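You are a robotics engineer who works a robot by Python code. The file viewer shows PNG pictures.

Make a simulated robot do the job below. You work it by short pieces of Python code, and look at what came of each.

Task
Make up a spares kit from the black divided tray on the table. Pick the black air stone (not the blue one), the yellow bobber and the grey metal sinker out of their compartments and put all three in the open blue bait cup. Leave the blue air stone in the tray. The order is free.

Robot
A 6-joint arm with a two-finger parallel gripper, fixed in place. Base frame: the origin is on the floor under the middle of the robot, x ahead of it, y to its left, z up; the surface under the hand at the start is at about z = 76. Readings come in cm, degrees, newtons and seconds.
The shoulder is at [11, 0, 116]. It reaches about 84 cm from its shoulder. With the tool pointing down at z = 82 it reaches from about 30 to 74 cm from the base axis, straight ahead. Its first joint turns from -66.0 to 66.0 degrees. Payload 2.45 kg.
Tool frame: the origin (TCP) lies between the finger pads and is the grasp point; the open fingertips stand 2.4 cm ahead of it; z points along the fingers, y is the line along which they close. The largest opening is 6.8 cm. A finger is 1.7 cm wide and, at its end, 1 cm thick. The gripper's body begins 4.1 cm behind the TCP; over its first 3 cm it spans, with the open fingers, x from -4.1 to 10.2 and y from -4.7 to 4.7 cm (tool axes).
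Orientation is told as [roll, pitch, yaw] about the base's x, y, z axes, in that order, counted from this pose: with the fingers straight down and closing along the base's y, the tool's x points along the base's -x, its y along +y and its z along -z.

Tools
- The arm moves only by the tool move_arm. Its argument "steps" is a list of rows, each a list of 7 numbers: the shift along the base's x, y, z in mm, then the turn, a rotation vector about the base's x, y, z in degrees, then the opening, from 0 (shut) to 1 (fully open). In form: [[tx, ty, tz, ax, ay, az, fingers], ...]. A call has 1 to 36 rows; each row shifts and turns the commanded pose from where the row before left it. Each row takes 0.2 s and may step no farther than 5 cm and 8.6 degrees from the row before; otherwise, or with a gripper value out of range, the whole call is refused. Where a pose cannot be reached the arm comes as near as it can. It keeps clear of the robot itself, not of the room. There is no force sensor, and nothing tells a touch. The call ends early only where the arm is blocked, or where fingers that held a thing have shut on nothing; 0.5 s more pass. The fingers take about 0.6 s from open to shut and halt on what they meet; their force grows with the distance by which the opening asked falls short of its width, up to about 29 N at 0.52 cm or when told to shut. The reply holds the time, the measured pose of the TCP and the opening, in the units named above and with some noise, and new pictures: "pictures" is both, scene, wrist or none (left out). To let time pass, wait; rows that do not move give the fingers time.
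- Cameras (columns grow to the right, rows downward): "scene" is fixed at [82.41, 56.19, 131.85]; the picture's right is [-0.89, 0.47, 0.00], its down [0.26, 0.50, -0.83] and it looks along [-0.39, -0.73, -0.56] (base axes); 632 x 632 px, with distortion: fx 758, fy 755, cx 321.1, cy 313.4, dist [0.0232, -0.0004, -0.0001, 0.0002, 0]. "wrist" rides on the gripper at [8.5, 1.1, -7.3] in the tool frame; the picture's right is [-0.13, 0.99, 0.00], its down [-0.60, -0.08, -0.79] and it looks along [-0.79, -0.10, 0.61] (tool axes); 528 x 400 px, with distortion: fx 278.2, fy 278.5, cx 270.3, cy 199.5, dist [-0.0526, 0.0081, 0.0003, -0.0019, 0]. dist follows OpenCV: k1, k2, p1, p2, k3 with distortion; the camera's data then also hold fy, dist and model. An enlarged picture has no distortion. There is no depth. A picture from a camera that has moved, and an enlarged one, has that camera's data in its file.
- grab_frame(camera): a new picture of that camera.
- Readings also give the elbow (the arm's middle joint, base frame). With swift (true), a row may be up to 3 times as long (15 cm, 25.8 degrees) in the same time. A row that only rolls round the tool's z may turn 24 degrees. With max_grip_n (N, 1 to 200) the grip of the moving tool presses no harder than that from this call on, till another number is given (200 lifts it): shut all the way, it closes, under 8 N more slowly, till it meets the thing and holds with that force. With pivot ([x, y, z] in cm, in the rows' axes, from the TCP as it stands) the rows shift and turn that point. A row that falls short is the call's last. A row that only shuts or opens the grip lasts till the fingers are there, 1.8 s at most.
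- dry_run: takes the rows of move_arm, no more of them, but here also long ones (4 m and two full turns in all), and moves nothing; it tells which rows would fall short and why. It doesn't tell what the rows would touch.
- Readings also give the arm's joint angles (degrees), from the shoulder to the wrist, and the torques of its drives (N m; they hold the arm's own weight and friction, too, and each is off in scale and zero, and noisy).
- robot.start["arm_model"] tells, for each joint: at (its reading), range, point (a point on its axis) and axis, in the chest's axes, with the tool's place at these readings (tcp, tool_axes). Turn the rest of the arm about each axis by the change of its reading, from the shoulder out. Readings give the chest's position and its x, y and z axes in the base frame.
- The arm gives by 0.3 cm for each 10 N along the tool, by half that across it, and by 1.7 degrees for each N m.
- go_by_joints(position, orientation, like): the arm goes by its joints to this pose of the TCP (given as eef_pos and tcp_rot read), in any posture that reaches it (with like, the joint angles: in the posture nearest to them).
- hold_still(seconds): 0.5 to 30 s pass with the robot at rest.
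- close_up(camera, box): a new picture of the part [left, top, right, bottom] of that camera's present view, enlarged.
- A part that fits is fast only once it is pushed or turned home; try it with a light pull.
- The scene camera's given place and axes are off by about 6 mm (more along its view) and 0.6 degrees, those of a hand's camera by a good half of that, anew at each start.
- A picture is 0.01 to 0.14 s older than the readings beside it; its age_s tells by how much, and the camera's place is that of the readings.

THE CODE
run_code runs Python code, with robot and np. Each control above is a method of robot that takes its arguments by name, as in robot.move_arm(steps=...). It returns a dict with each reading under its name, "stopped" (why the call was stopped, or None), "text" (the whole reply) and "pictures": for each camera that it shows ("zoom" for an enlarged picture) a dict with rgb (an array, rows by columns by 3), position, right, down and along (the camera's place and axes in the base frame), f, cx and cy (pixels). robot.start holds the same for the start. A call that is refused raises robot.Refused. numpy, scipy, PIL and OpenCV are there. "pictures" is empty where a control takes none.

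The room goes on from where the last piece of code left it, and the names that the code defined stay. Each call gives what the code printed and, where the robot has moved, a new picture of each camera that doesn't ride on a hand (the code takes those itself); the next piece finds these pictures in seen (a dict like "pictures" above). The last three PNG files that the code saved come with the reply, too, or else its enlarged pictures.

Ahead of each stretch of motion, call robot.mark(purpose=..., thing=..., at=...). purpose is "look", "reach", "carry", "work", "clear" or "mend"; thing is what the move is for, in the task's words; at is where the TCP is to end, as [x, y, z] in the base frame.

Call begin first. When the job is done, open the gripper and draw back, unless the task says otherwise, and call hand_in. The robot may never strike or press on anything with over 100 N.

Request:
begin()

```text
The code runs in /workdir/runs/start0.
time: 0.0
eef_pos: [49.0, -10.98, 109.44]
tcp_rot: [-0.1, -0.1, 0.0]
width: 6.81
joint angles: [16.2, 14.4, 0.0, 113.7, -0.1, 51.8, -16.1]
joint torques: [0.07, -7.3, 0.15, -4.01, 0.04, 0.03, 0.03]
elbow: [21.16, -3.1, 145.97]
chest position: [11.07, -0.08, 116.06]
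chest axes: [[1.0, 0.0, 0.0], [0.0, 1.0, 0.0], [0.0, 0.0, 1.0]]
at 0 s; pictures: scene
```

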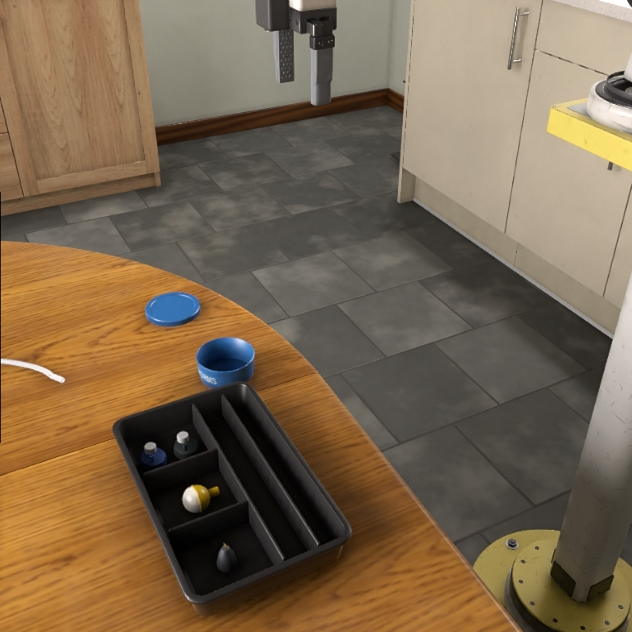

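```python
from PIL import Image
print(robot.start.keys())
print(robot.start['arm_model'])
def sv(p,name,scale=1):
    im=Image.fromarray(p['rgb'])
    if scale!=1: im=im.resize((int(im.width*scale),int(im.height*scale)),Image.LANCZOS)
    im.save(name)
def info(p): print({k:(v if k!='rgb' else v.shape) for k,v in p.items()})
z1=robot.close_up(camera='scene',box=[100,370,360,630])['pictures']['zoom']; sv(z1,'z1.png'); info(z1)
z2=robot.close_up(camera='scene',box=[120,400,225,505])['pictures']['zoom']; sv(z2,'z2.png'); info(z2)
w0=robot.grab_frame(camera='wrist')['pictures']['wrist']; sv(w0,'w0.png',2); info(w0)
```

```text
dict_keys(['stopped', 'text', 'time', 'eef_pos', 'tcp_rot', 'width', 'joint angles', 'joint torques', 'elbow', 'chest position', 'chest axes', 'pictures', 'arm_model'])
{'at': [16.15, 14.38, 0.0, 113.68, -0.06, 51.84, -16.12], 'range': [[-64.0, 64.0], [-18.0, 155.0], [0.0, 0.0], [2.0, 147.0], [-164.0, 164.0], [-115.0, 115.0], [-172.0, 172.0]], 'point': [[0.0, 0.0, -11.8], [0.0, 0.0, 0.0], [2.27, -0.66, 9.21], [10.23, -2.96, 29.98], [20.23, -5.86, 25.46], [37.88, -10.97, 11.07], [37.89, -10.98, 4.47]], 'axis': [[0.0, 0.0, -1.0], [0.2782, 0.9605, 0.0], [0.0, 0.0, 0.0], [0.2782, 0.9605, 0.0], [0.7563, -0.219, -0.6165], [0.2776, 0.9607, -0.0008], [0.0014, -0.0013, -1.0]], 'slides': [False, False, False, False, False, False, False], 'tcp': [37.9, -10.99, -6.63], 'tool_axes': [[-1.0, 0.0, -0.0014], [0.0, 1.0, -0.0013], [0.0014, -0.0013, -1.0]]}
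{'position': array([ 82.41,  56.19, 131.85]), 'right': array([-0.8851,  0.4655,  0.    ]), 'down': array([ 0.2615,  0.4972, -0.8273]), 'along': array([-0.3851, -0.7322, -0.5618]), 'f': 1843.6, 'cx': 536.9, 'cy': -138.2, 'age_s': 0.085, 'rgb': (632, 632, 3)}
{'position': array([ 82.41,  56.19, 131.85]), 'right': array([-0.8851,  0.4655,  0.    ]), 'down': array([ 0.2615,  0.4972, -0.8273]), 'along': array([-0.3851, -0.7322, -0.5618]), 'f': 4551.0, 'cx': 1206.7, 'cy': -521.1, 'age_s': 0.085, 'rgb': (632, 632, 3)}
{'position': array([ 40.37,  -9.89, 116.92]), 'right': array([ 0.1305,  0.9914, -0.001 ]), 'down': array([ 0.6023, -0.0785,  0.7944]), 'along': array([ 0.7876, -0.1042, -0.6074]), 'f': 278.2, 'cx': 270.3, 'cy': 199.5, 'fy': 278.5, 'dist': array([-0.0526,  0.0081,  0.0003, -0.0019,  0.    ]), 'model': 'radial', 'age_s': 0.047, 'rgb': (400, 528, 3)}
at 0 s; pictures: z1.png, z2.png, w0.png
```

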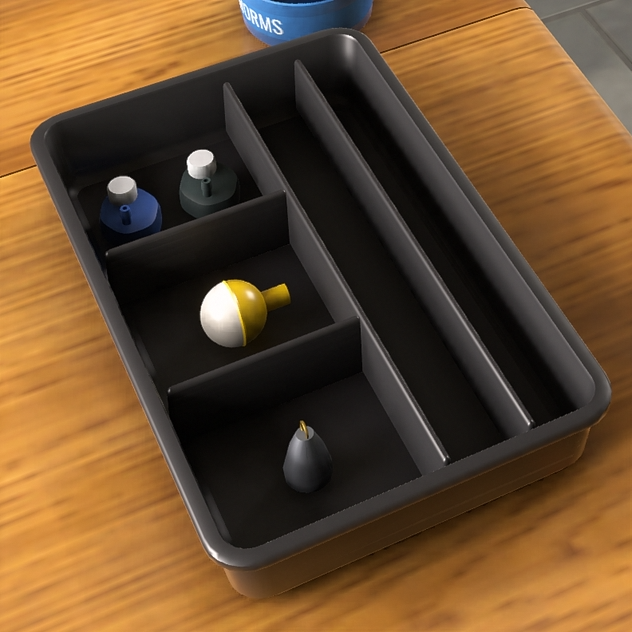

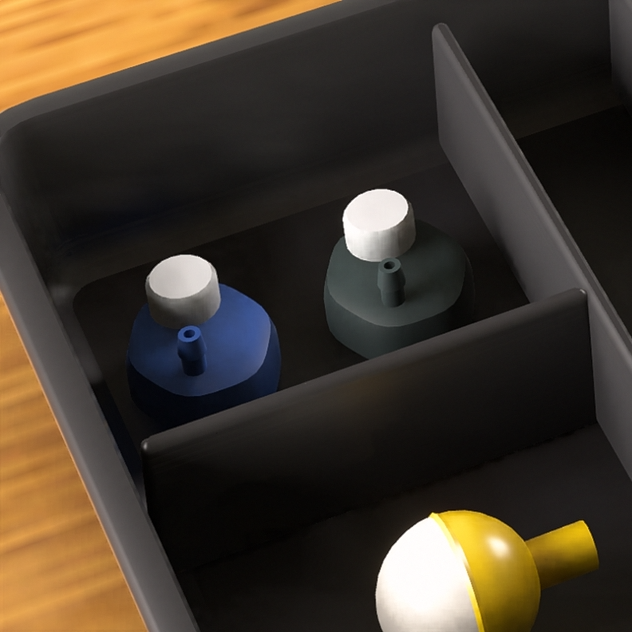

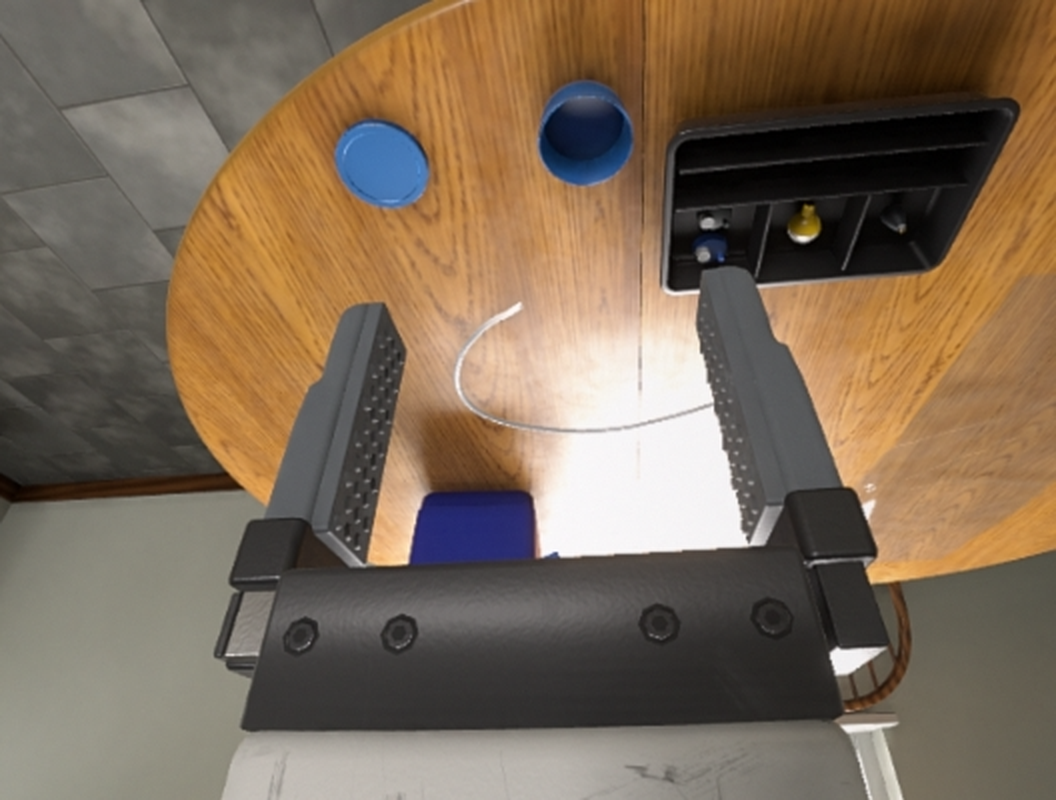

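```python
def gam(p,name,g=0.6,scale=1):
    a=(255*(p['rgb']/255.)**g).astype(np.uint8)
    im=Image.fromarray(a)
    if scale!=1: im=im.resize((int(im.width*scale),int(im.height*scale)),Image.LANCZOS)
    im.save(name)
wz1=robot.close_up(camera='wrist',box=[320,20,520,170])['pictures']['zoom']; gam(wz1,'wz1.png',0.6,2); info(wz1)
wz2=robot.close_up(camera='wrist',box=[330,85,418,151])['pictures']['zoom']; gam(wz2,'wz2.png',0.6,2); info(wz2)
wz3=robot.close_up(camera='wrist',box=[385,75,473,141])['pictures']['zoom']; gam(wz3,'wz3.png',0.6,2); info(wz3)
```

```text
{'position': array([ 40.37,  -9.89, 116.92]), 'right': array([ 0.1305,  0.9914, -0.001 ]), 'down': array([ 0.6023, -0.0785,  0.7944]), 'along': array([ 0.7876, -0.1042, -0.6074]), 'f': 676.9, 'cx': -121.5, 'cy': 468.0, 'age_s': 0.047, 'rgb': (399, 528, 3)}
{'position': array([ 40.37,  -9.89, 116.92]), 'right': array([ 0.1305,  0.9914, -0.001 ]), 'down': array([ 0.6023, -0.0785,  0.7944]), 'along': array([ 0.7876, -0.1042, -0.6074]), 'f': 1601.0, 'cx': -345.5, 'cy': 677.3, 'age_s': 0.047, 'rgb': (399, 528, 3)}
{'position': array([ 40.37,  -9.89, 116.92]), 'right': array([ 0.1305,  0.9914, -0.001 ]), 'down': array([ 0.6023, -0.0785,  0.7944]), 'along': array([ 0.7876, -0.1042, -0.6074]), 'f': 1543.2, 'cx': -645.4, 'cy': 723.1, 'age_s': 0.047, 'rgb': (399, 528, 3)}
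at 0 s; pictures: wz1.png, wz2.png, wz3.png
```

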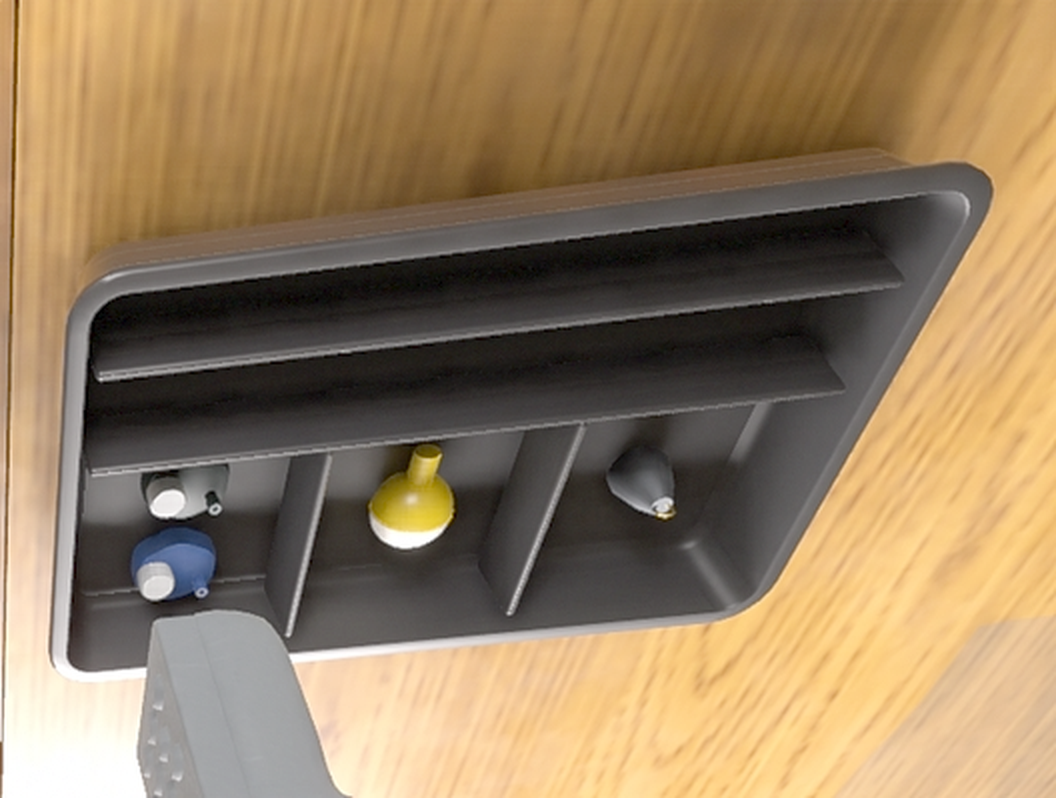

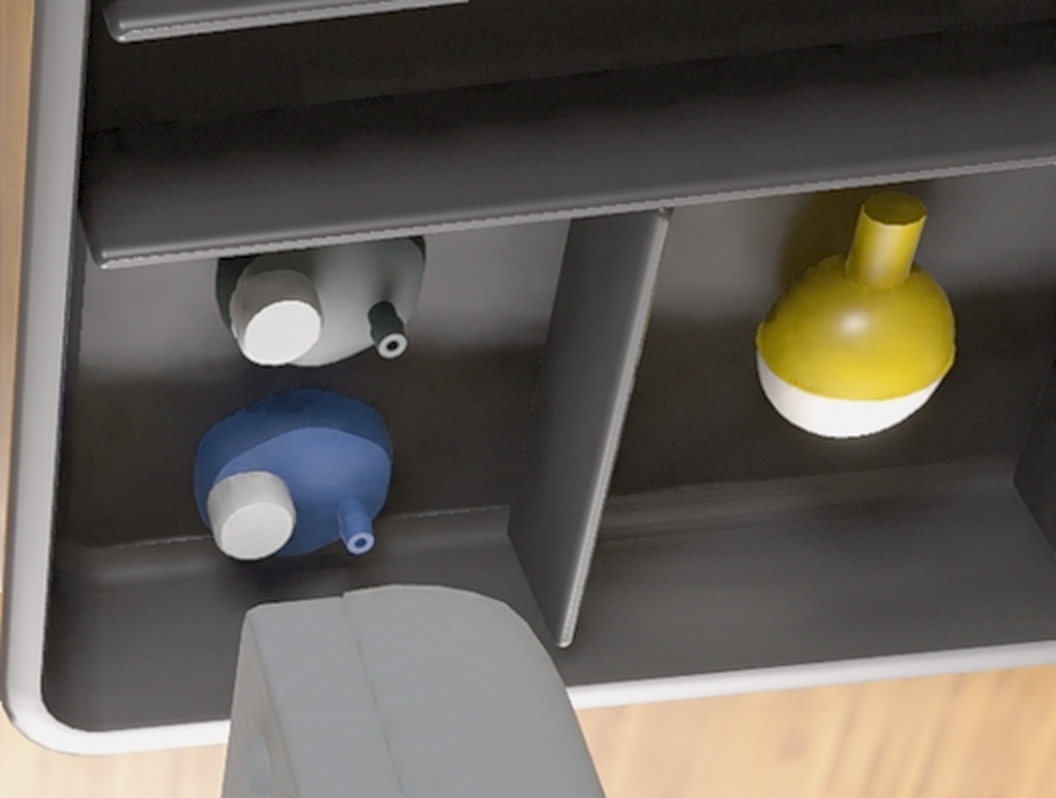

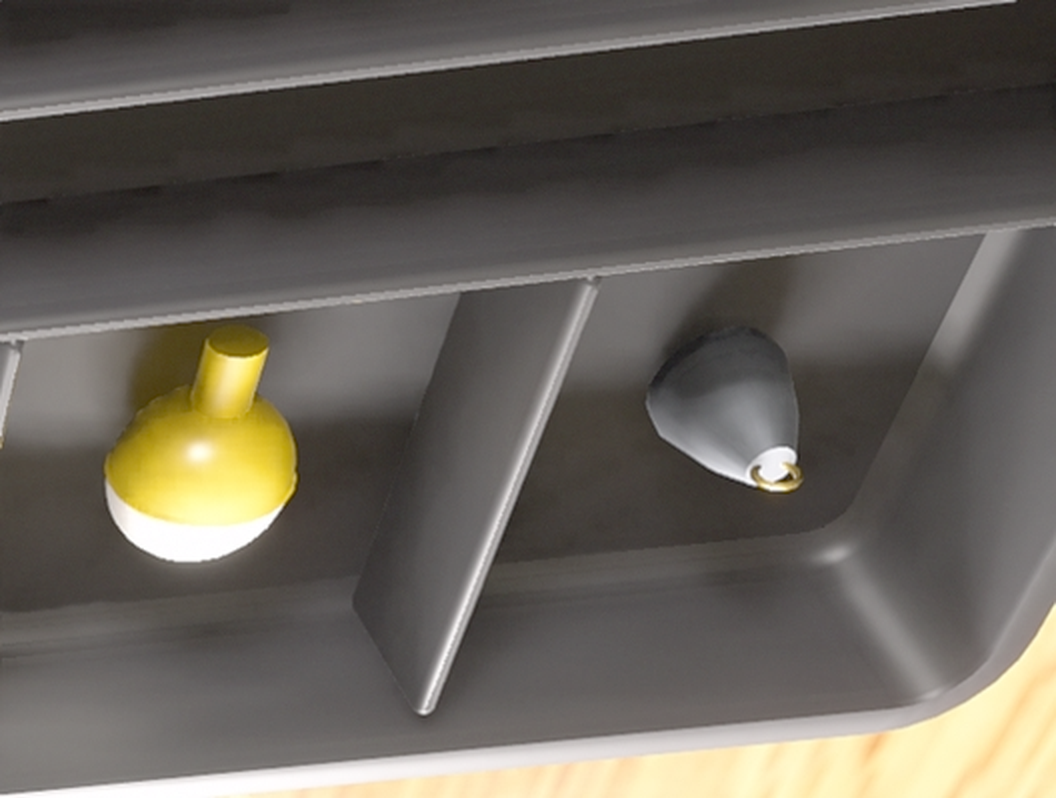

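```python
z3=robot.close_up(camera='scene',box=[155,445,260,550])['pictures']['zoom']; gam(z3,'z3.png',0.6)
z4=robot.close_up(camera='scene',box=[180,500,290,610])['pictures']['zoom']; gam(z4,'z4.png',0.6)
z5=robot.close_up(camera='scene',box=[172,315,277,420])['pictures']['zoom']; gam(z5,'z5.png',0.7)
```

```text
at 0 s; pictures: z3.png, z4.png, z5.png
```

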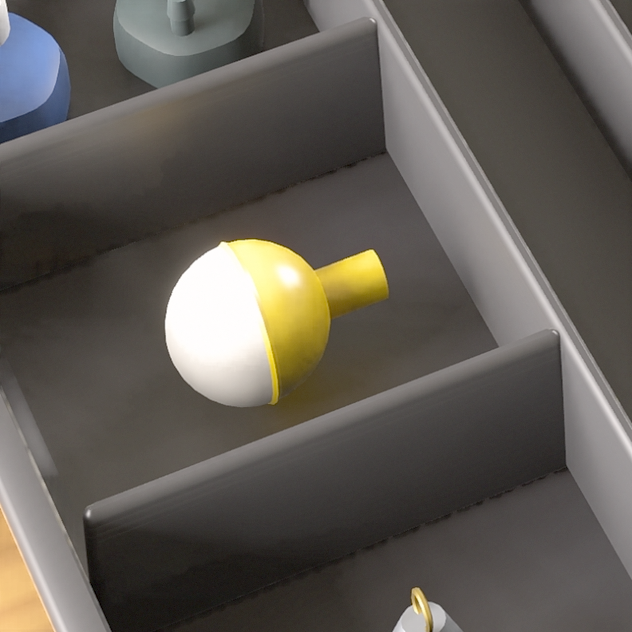

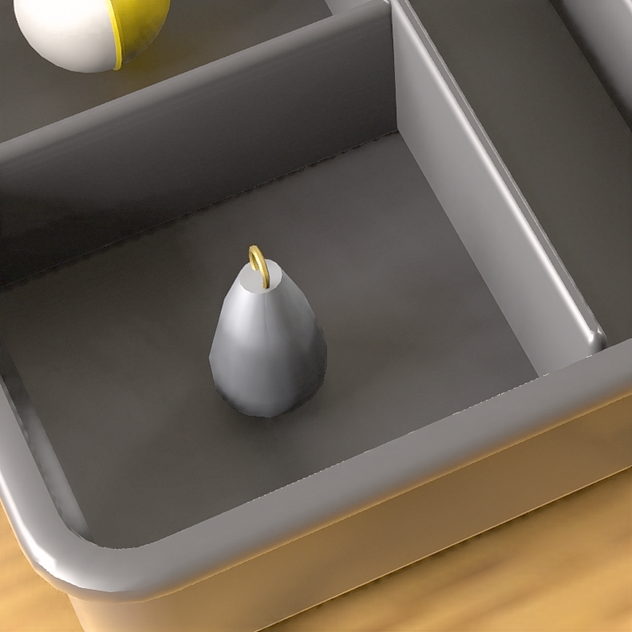

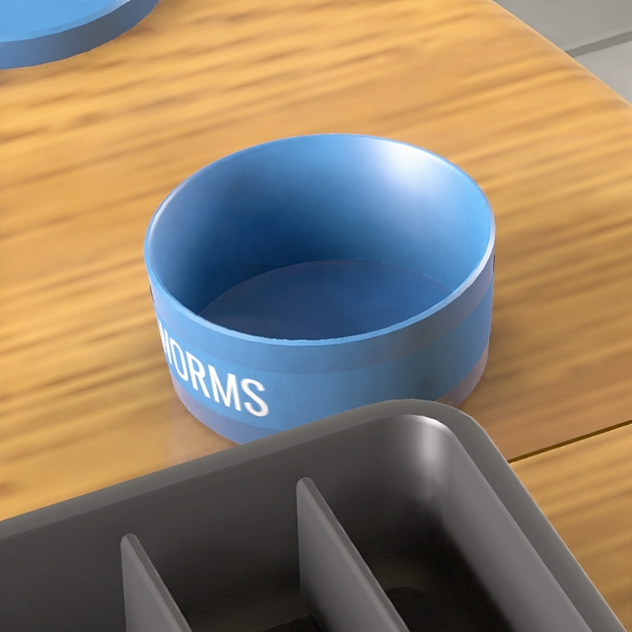

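```python
import cv2
def ray(p,u,v,s=1):
    if s!=1: u=(u+0.5)/s-0.5; v=(v+0.5)/s-0.5
    if 'dist' in p:
        K=np.array([[p['f'],0,p['cx']],[0,p.get('fy',p['f']),p['cy']],[0,0,1]])
        x,y=cv2.undistortPoints(np.array([[[u,v]]],float),K,np.array(p['dist']))[0,0]
    else:
        x=(u-p['cx'])/p['f']; y=(v-p['cy'])/p['f']
    d=np.array(p['along'])+x*np.array(p['right'])+y*np.array(p['down'])
    return np.array(p['position'],float),d/np.linalg.norm(d)
def tri(*rs):
    A=np.zeros((3,3));b=np.zeros(3)
    for o,d in rs:
        M=np.eye(3)-np.outer(d,d);A+=M;b+=M@o
    X=np.linalg.solve(A,b)
    return X,[round(float(np.linalg.norm(np.cross(X-o,d))),2) for o,d in rs]
def onz(r,z):
    o,d=r; return o+d*(z-o[2])/d[2]
def proj(p,X,s=1):
    d=np.array(X)-p['position']; x=d@p['right']/(d@p['along']); y=d@p['down']/(d@p['along'])
    if 'dist' in p:
        k1,k2,p1,p2,k3=p['dist'];r2=x*x+y*y;k=1+k1*r2+k2*r2*r2
        x,y=x*k+2*p1*x*y+p2*(r2+2*x*x), y*k+p1*(r2+2*y*y)+2*p2*x*y
    u=p['f']*x+p['cx'];v=p.get('fy',p['f'])*y+p['cy']
    return np.array([(u+.5)*s-.5,(v+.5)*s-.5])
np.set_printoptions(precision=2,suppress=True)
pairs={
'black cap':(ray(z2,378,209),ray(wz2,283,331,2)),
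'black nozzle':(ray(z2,390,265),ray(wz2,392,344,2)),
'blue cap':(ray(z2,181,276),ray(wz2,253,529,2)),
'blue nozzle':(ray(z2,189,333),ray(wz2,360,541,2)),
'div1 outer':(ray(z2,146,444),ray(wz2,565,644,2)),
'div1 inner':(ray(z2,583,291),ray(wz2,665,212,2)),
'long1 end-':(ray(z2,440,26),ray(wz2,102,264,2)),
'bobber':(ray(z3,247,323),ray(wz2,856,343,2)),
'bobber tip':(ray(z3,381,273),ray(wz2,893,208,2)),
'div2 outer':(ray(z3,89,510),ray(wz3,424,712,2)),
'div2 inner':(ray(z3,555,332),ray(wz3,594,280,2)),
'sinker top':(ray(z4,260,275),ray(wz3,772,465,2)),
'long1 end+':(ray(z4,599,338),ray(wz1,843,388,2)),
'long2 end+':(ray(z1,532,422),ray(wz1,902,284,2)),
'long2 end-':(ray(z1,298,62),ray(wz1,99,379,2)),
}
for k,v in pairs.items(): print(k,*tri(*v))
wz4=robot.close_up(camera='wrist',box=[250,33,338,99])['pictures']['zoom']; gam(wz4,'wz4.png',0.7,2)
```

```text
black cap [68.48 -0.08 78.8 ] [0.04, 0.04]
black nozzle [68.79  1.41 78.93] [0.03, 0.03]
blue cap [71.89 -0.13 78.76] [0.03, 0.03]
blue nozzle [72.19  1.4  78.93] [0.04, 0.04]
div1 outer [73.7   4.37 79.87] [0.02, 0.02]
div1 inner [66.49  4.38 79.87] [0.02, 0.02]
long1 end- [66.32 -2.82 79.87] [0.02, 0.02]
bobber [70.1   8.07 78.28] [0.03, 0.03]
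bobber tip [67.93  8.04 78.28] [0.0, 0.0]
div2 outer [73.69 11.73 79.87] [0.0, 0.0]
div2 inner [66.48 11.76 79.86] [0.01, 0.01]
sinker top [70.08 15.45 79.51] [0.02, 0.02]
long1 end+ [66.25 18.96 79.79] [0.0, 0.0]
long2 end+ [63.05 18.96 79.89] [0.03, 0.03]
long2 end- [63.09 -2.81 79.8 ] [0.01, 0.01]
at 0 s; pictures: wz4.png
```

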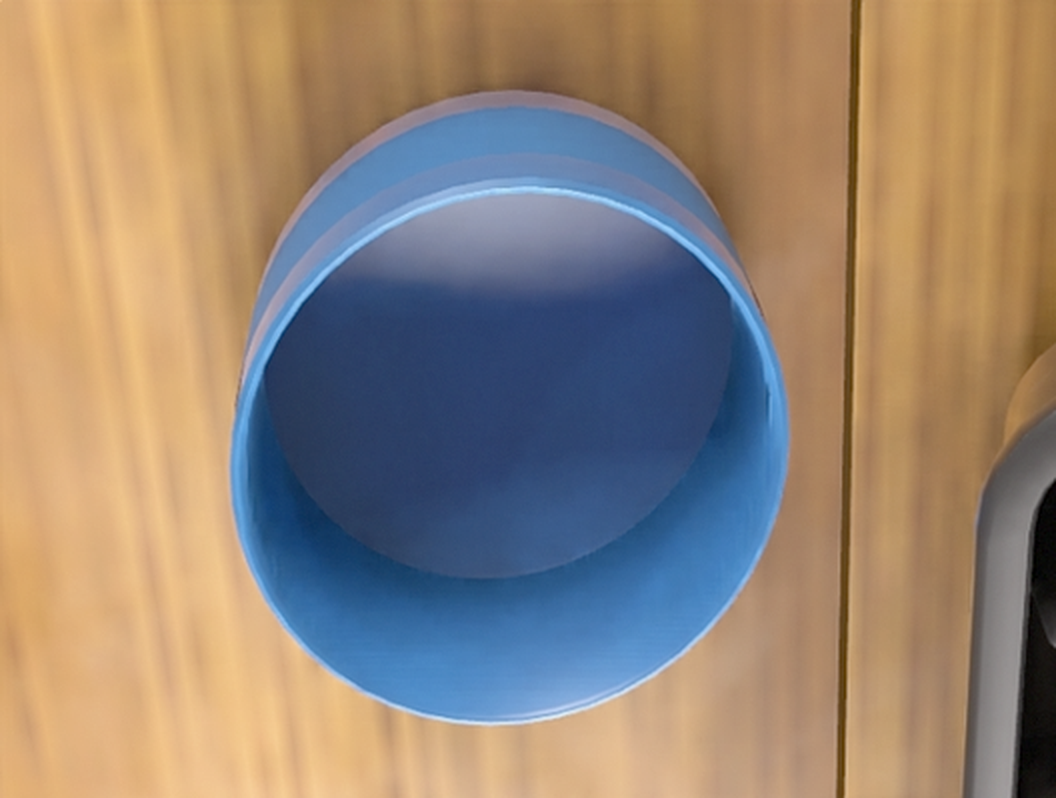

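```python
from scipy.optimize import least_squares
def fitcirc(rays,x0):
    def f(q): return [np.hypot(*(onz(r,q[2])[:2]-q[:2]))-q[3] for r in rays]
    s=least_squares(f,x0); return s.x,np.abs(s.fun).max()
rs=[ray(wz4,u,v,2) for u,v in [(231,465),(490,724),(788,435),(520,183),(300,650),(700,622),(320,270),(700,248)]]+[ray(z5,u,v) for u,v in [(144,250),(335,133),(495,228),(305,346),(200,166),(440,157),(200,322),(440,307)]]
print('cup rim',fitcirc(rs,[60,-10,80,3.5]))
rs=[ray(wz4,u,v,2) for u,v in [(268,400),(340,530),(480,578),(620,537),(705,435),(730,330)]]+[ray(z5,u,v) for u,v in [(205,308),(260,272),(335,259),(400,267),(448,288)]]
print('cup floor',fitcirc(rs,[60,-10,76,3.5]))
# floor corners
print('floor div1 outer',tri(ray(wz2,511,528,2),(np.array([73.7,4.25,0]),np.array([0,0,1.]))))
print('floor div1 inner',tri(ray(z3,386,152),(np.array([66.42,4.5,0]),np.array([0,0,1.]))))
print('floor div2 inner',tri(ray(z3,567,467),(np.array([66.42,11.88,0]),np.array([0,0,1.]))))
# sizes
for nm,p,X,px in [('bobber',z3,[70.1,8.07,78.28],165),('sinker',z4,[70.08,15.45,78],118),('sinker top',z4,[70.08,15.45,79.5],44),('black',z2,[68.5,.6,77.5],146),('cap',z2,[68.5,0,78.8],70)]:
    print(nm,px/p['f']*((np.array(X)-p['position'])@p['along']))
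# rim corners
print(tri(ray(z1,44,128),ray(wz1,64,672,2)))
print(tri(ray(z1,226,561),ray(wz1,748,607,2)))
print(tri(ray(z1,602,405),ray(wz1,978,180,2)))
print(tri(ray(z1,358,32),ray(wz1,92,293,2)))
gam(z2,'z2.png',0.55,2)
wz5=robot.close_up(camera='wrist',box=[330,95,386,137])['pictures']['zoom']; gam(wz5,'wz5.png',0.55,2)
```

```text
cup rim (array([60.12, -9.45, 79.75,  3.28]), np.float64(0.13150777774828715))
cup floor (array([60.15, -9.41, 77.06,  2.83]), np.float64(0.07914336478310968))
floor div1 outer (array([73.71,  4.23, 77.11]), [0.02, 0.02])
floor div1 inner (array([66.48,  4.48, 76.99]), [0.07, 0.07])
floor div2 inner (array([66.46, 11.87, 76.97]), [0.04, 0.04])
bobber 2.5364725905530805
sinker 1.7531138341315853
sinker top 0.6452063624905469
black 2.4571876673258624
cap 1.1736274291364535
(array([74.03, -3.35, 80.19]), [0.02, 0.02])
(array([74.28, 19.49, 80.11]), [0.08, 0.08])
(array([60.46, 19.46, 79.83]), [0.05, 0.05])
(array([60.19, -3.19, 80.13]), [0.11, 0.11])
at 0 s; pictures: z2.png, wz5.png
```

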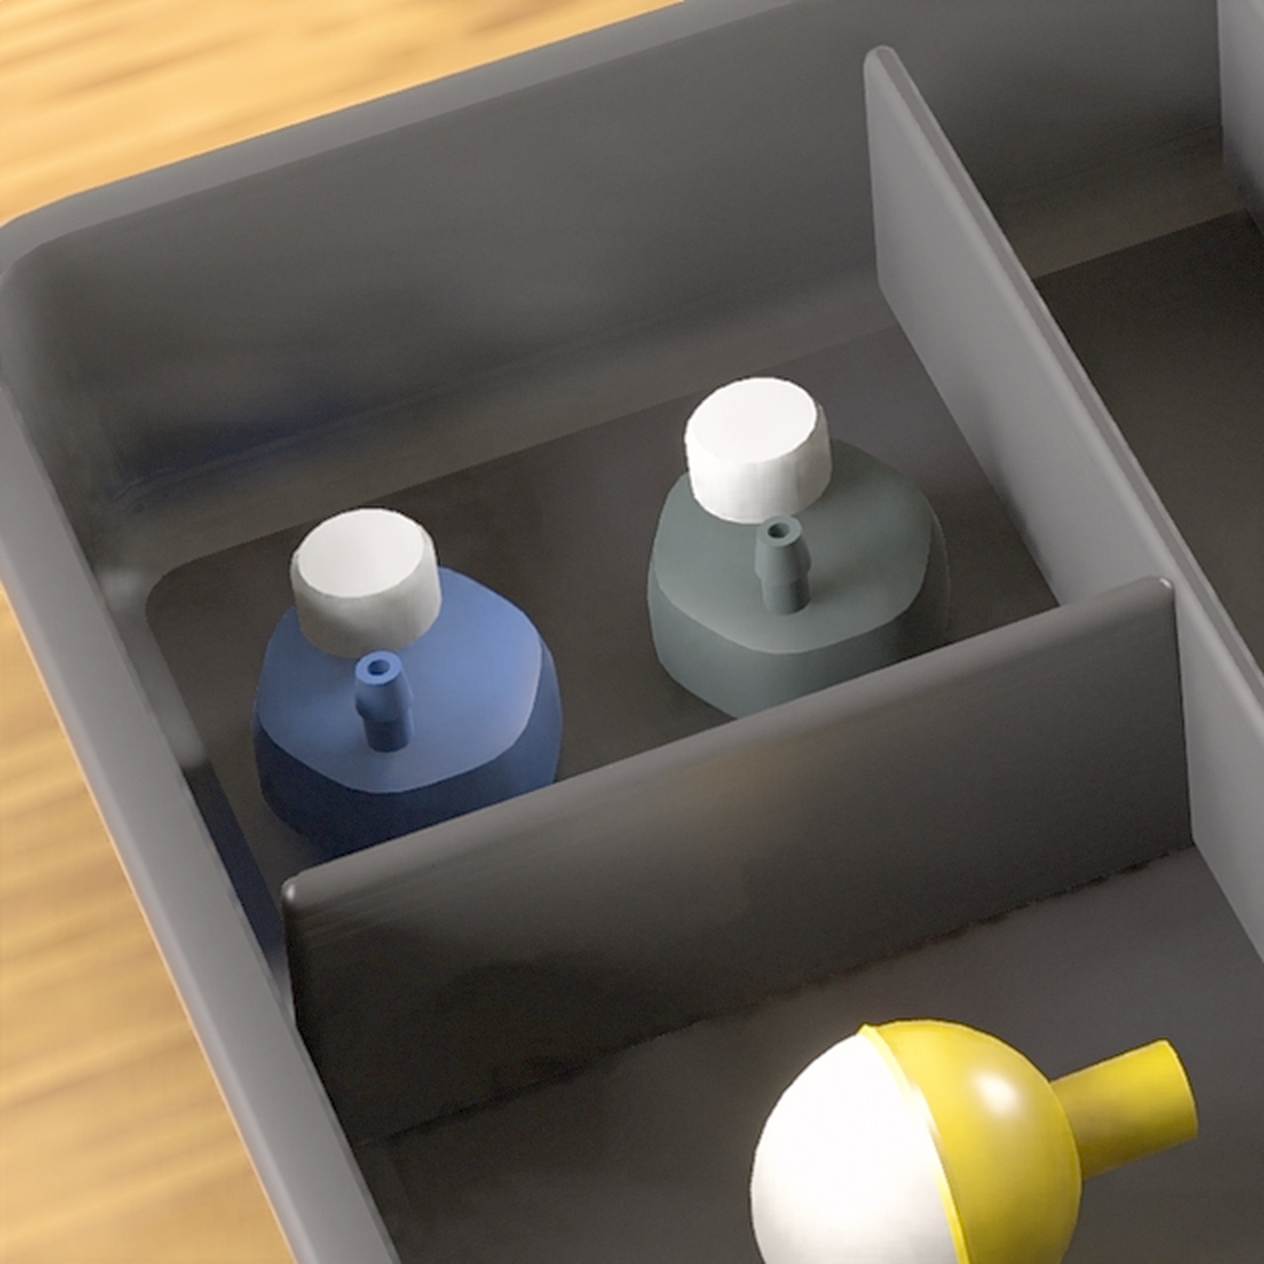

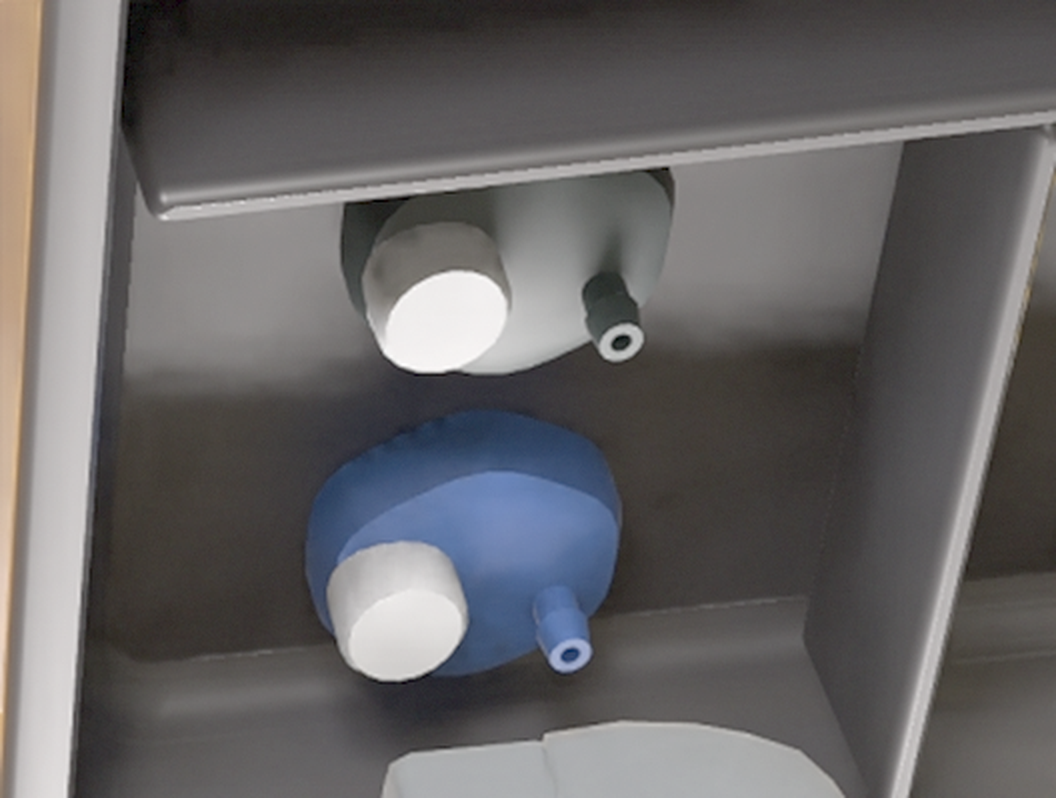

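```python
zf=robot.close_up(camera='scene',box=[248,10,353,115])['pictures']['zoom']; gam(zf,'zf.png',0.7,2)
wf1=robot.close_up(camera='wrist',box=[80,140,280,290])['pictures']['zoom']; gam(wf1,'wf1.png',0.7,2)
wf2=robot.close_up(camera='wrist',box=[290,125,490,275])['pictures']['zoom']; gam(wf2,'wf2.png',0.7,2)
```

```text
at 0 s; pictures: zf.png, wf1.png, wf2.png
```

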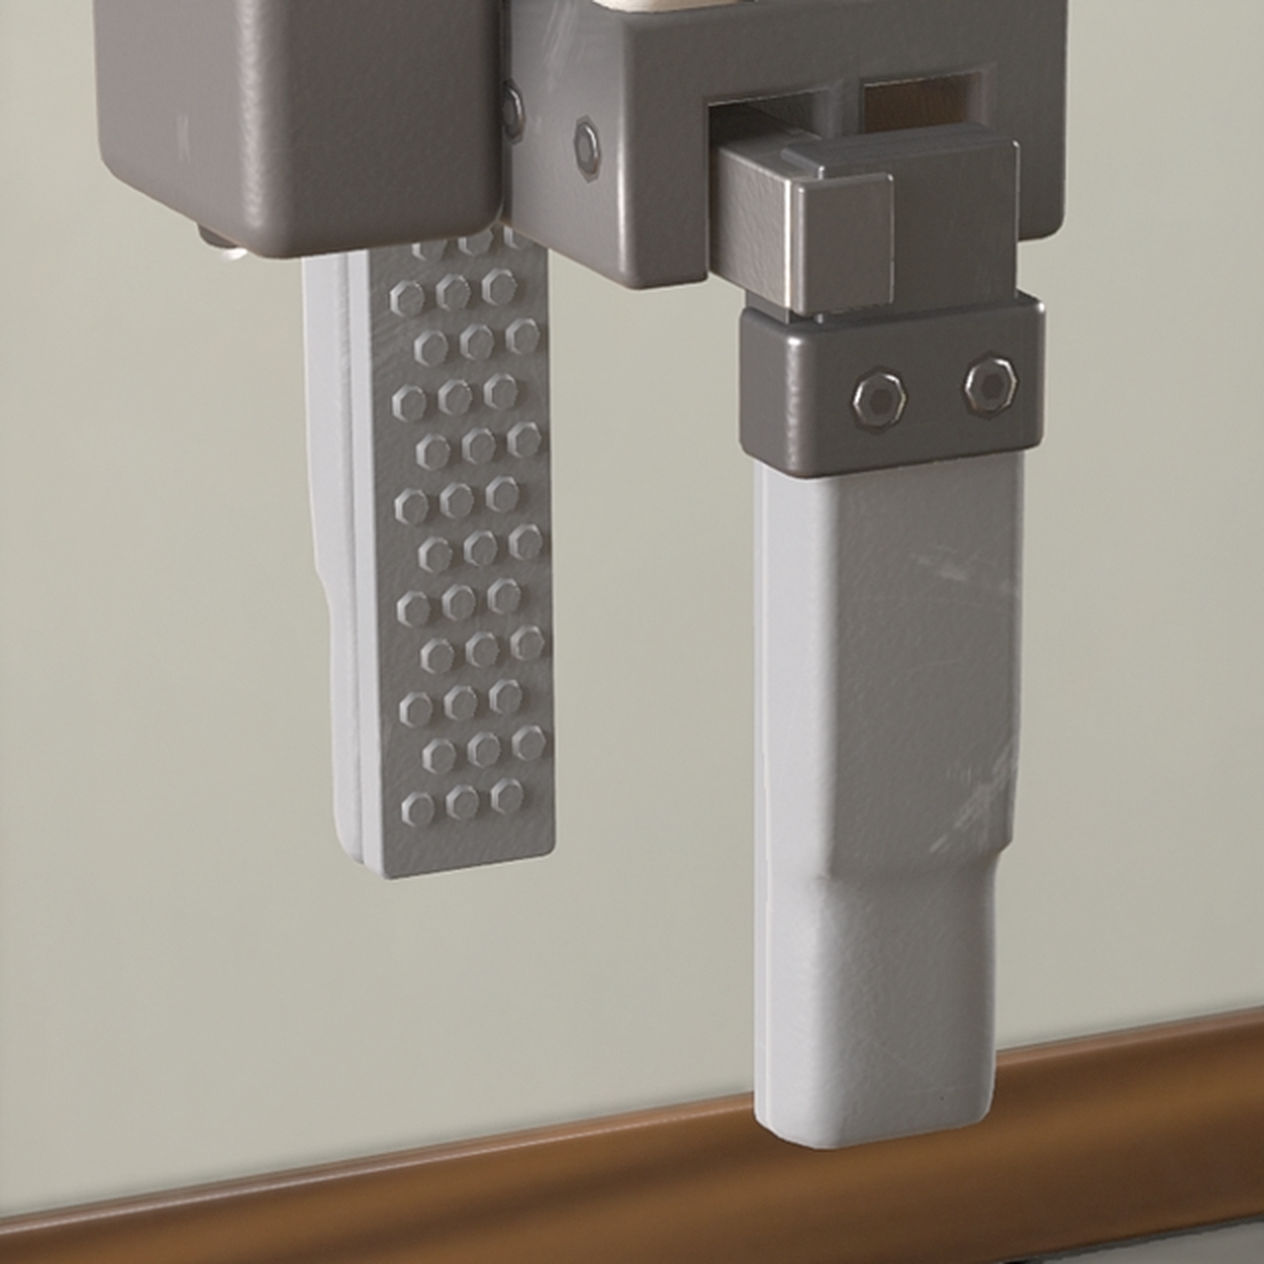

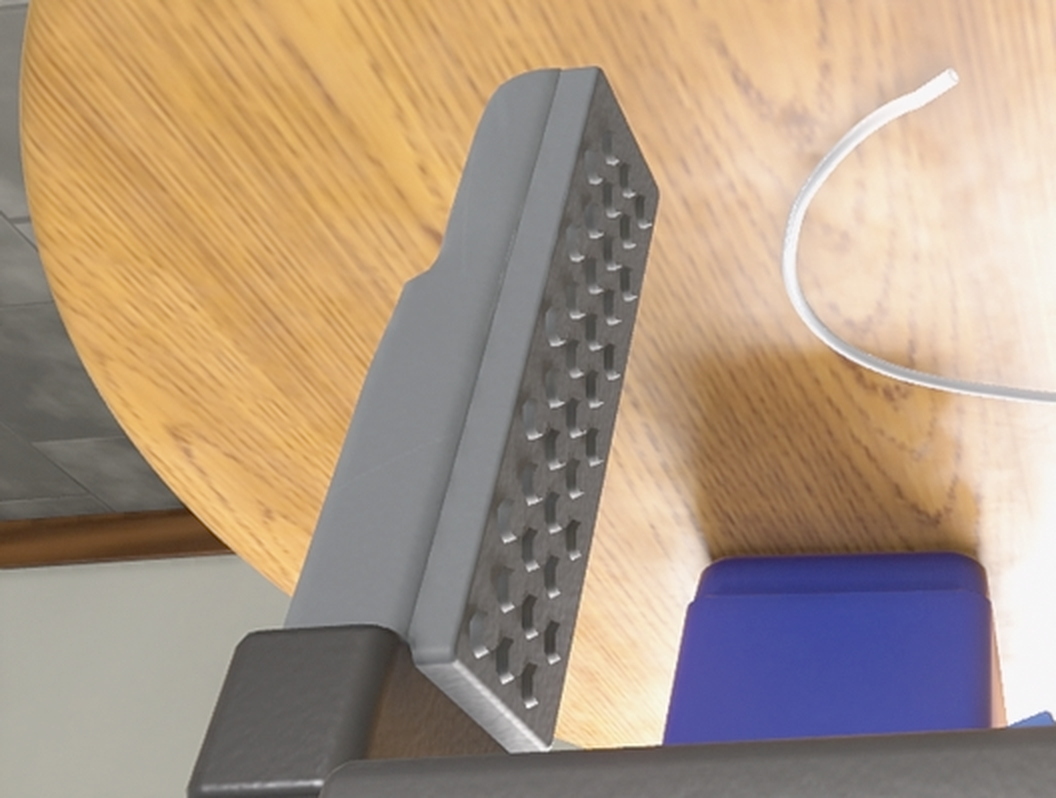

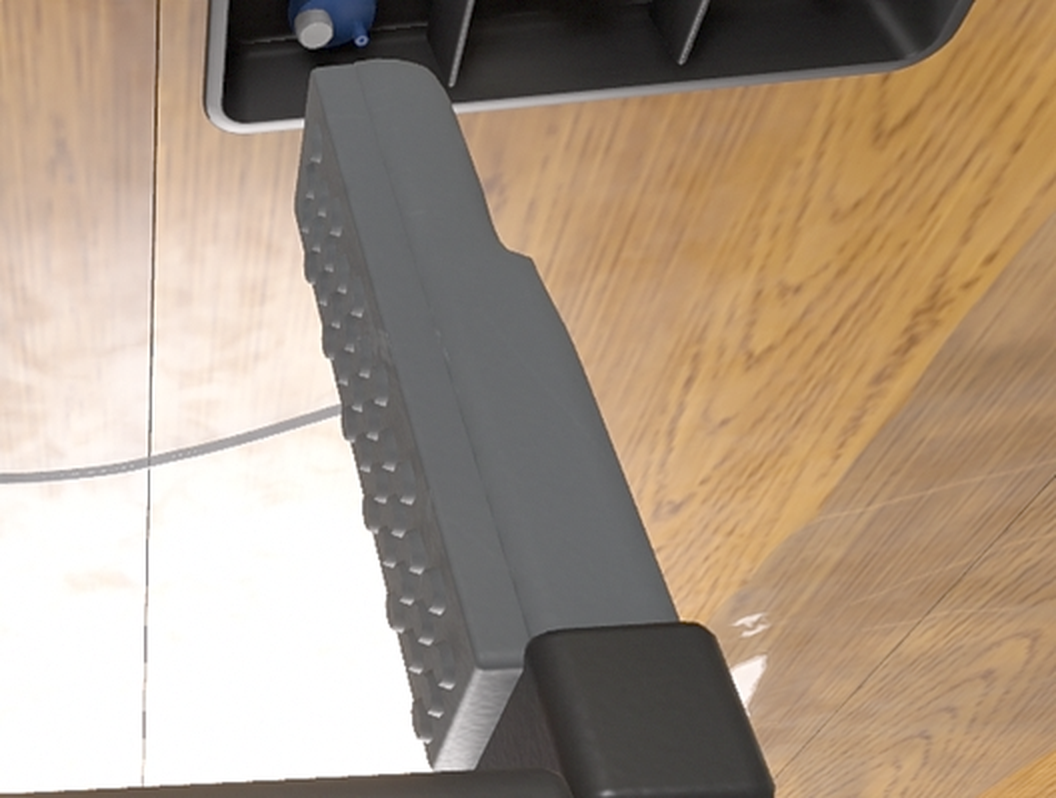

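```python
from scipy.spatial.transform import Rotation as Rot
R0=np.diag([-1.,1,-1])
def Rt(rpy): return Rot.from_euler('xyz',rpy,degrees=True).as_matrix()@R0
P0=np.array(robot.start['eef_pos']); Rs=Rt(robot.start['tcp_rot'])
def T(x): return P0+Rs@np.array(x)
for nm,x in [('-y, far(x-)',[-.85,-3.4,2.4]),('-y, near(x+)',[.85,-3.4,2.4]),('+y far',[-.85,3.4,2.4]),('+y near',[.85,3.4,2.4]),('+y outer near',[.85,4.4,2.4])]:
    print(nm,proj(zf,T(x),2),proj(wf1,T(x),2),proj(wf2,T(x),2))
def intool(X): return Rs.T@(X-P0)
X,e=tri(ray(zf,384,881,2),ray(wf1,661,190,2));print(intool(X),e)
X,e=tri(ray(zf,556,852,2),ray(wf1,600,66,2));print(intool(X),e)
def onx(r,xt):
    o,d=r;o=intool(o);d=Rs.T@d;return o+d*(xt-o[0])/d[0]
for uv in [(600,66),(490,105),(440,260),(408,281),(370,390),(288,625),(455,658)]: print('L',uv,onx(ray(wf1,*uv,2),.85))
for uv in [(311,68),(445,90),(498,243),(531,258),(575,350),(678,620),(476,668)]: print('R',uv,onx(ray(wf2,*uv,2),.85))
print(intool(np.array(w0['position'])))
print(robot.dry_run(steps=[[193,116,-210,0,0,0,.55],[0,0,-88,0,0,0,.55],[0,0,80,0,0,0,.55],[18,149,0,0,0,0,.55],[0,0,-80,0,0,0,.55]])['text'])
```

```text
-y, far(x-) [408.3  960.57] [675.72 134.54] [-422.85  218.01]
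-y, near(x+) [586.83 931.77] [615.42  -1.72] [-481.94   84.49]
+y far [ 771.76 1200.76] [1388.86   65.97] [275.97 150.82]
+y near [ 959.09 1167.88] [1405.16  -86.03] [291.94   1.87]
+y outer near [1018.11 1205.31] [1529.22  -99.27] [413.51 -11.11]
[-0.98 -3.51  1.76] [0.04, 0.04]
[ 0.64 -3.51  1.74] [0.03, 0.03]
L (600, 66) [ 0.85 -3.38  1.53]
L (490, 105) [ 0.85 -4.27  1.18]
L (440, 260) [ 0.85 -4.29 -0.49]
L (408, 281) [ 0.85 -4.5  -0.68]
L (370, 390) [ 0.85 -4.52 -1.67]
L (288, 625) [ 0.85 -4.55 -3.49]
L (455, 658) [ 0.85 -3.36 -3.78]
R (311, 68) [0.85 3.41 1.54]
R (445, 90) [0.85 4.36 1.12]
R (498, 243) [ 0.85  4.35 -0.53]
R (531, 258) [ 0.85  4.53 -0.7 ]
R (575, 350) [ 0.85  4.59 -1.54]
R (678, 620) [ 0.85  4.6  -3.57]
R (476, 668) [ 0.85  3.41 -3.79]
[ 8.62  1.08 -7.5 ]
every row is in reach
at 0 s; pictures: scene
```

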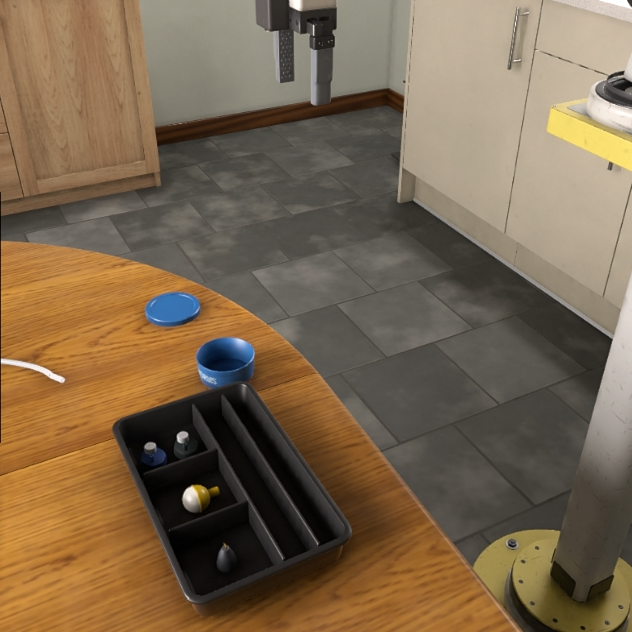

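```python
cmd={'p':np.array([49.0,-11.0,109.43]),'R':Rot.identity(),'g':1.0}
def ease(t): return t*t*(3-2*t)
def plan(ctrl,R=None,g=None,n=None,vmax=4.2,rspan=(0,1),gspan=(0,1)):
    # smooth B-spline from the commanded pose by way of control points
    from scipy.interpolate import BSpline
    C=np.array([cmd['p']]+[np.array(c,float) for c in ctrl]); k=min(2,len(C)-1)
    kn=np.r_[[0]*k,np.linspace(0,1,len(C)-k+1),[1]*k]
    S=BSpline(kn,C,k)(np.linspace(0,1,600)); s=np.r_[0,np.cumsum(np.linalg.norm(np.diff(S,axis=0),axis=1))]
    R=cmd['R'] if R is None else R; g=cmd['g'] if g is None else g
    rv=(R*cmd['R'].inv()).as_rotvec(degrees=True)
    if n is None: n=int(max(2,np.ceil(1.5*s[-1]/vmax),np.ceil(1.5*np.linalg.norm(rv)/8.3/(rspan[1]-rspan[0]))))
    t=np.linspace(0,1,n+1); e=ease(t)
    P=np.stack([np.interp(e*s[-1],s,S[:,i]) for i in range(3)],1)
    er=ease(np.clip((t-rspan[0])/(rspan[1]-rspan[0]),0,1)); eg=np.clip((t-gspan[0])/(gspan[1]-gspan[0]),0,1)
    rows=[[*(10*(P[i+1]-P[i])),*(rv*(er[i+1]-er[i])),cmd['g']+(g-cmd['g'])*eg[i+1]] for i in range(n)]
    return [[float(x) for x in r] for r in rows],P,R,g
def show(r): print({k:r[k] for k in ['stopped','time','eef_pos','tcp_rot','width','joint torques']})
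def go(ctrl,pictures='none',grip=None,**kw):
    global last
    rows,P,R,g=plan(ctrl,**kw)
    a={} if grip is None else {'max_grip_n':grip}
    if pictures!='none': a['pictures']=pictures
    last=robot.move_arm(steps=rows,**a); cmd.update(p=P[-1],R=R,g=g); show(last); return last
robot.mark(purpose='reach',thing='black air stone',at=[68.3,0.6,78.9])
r1=go([[67,-0.2,96],[68.3,0.6,85.5]],g=0.57,gspan=(0.2,0.6))
wa=robot.grab_frame(camera='wrist')['pictures']['wrist']; gam(wa,'wa.png',0.6,2)
wa1=robot.close_up(camera='wrist',box=[180,30,380,180])['pictures']['zoom']; gam(wa1,'wa1.png',0.6,2)
za=robot.close_up(camera='scene',box=[105,335,245,475])['pictures']['zoom']; gam(za,'za.png',0.6,2)
```

```text
{'stopped': None, 'time': 3.1, 'eef_pos': [68.21, 0.56, 85.59], 'tcp_rot': [0.1, 0.0, 0.0], 'width': 3.92, 'joint torques': [-0.39, -13.32, 0.05, -3.43, 0.06, -0.04, 0.09]}
at 3 s; pictures: scene, wa.png, wa1.png, za.png
```

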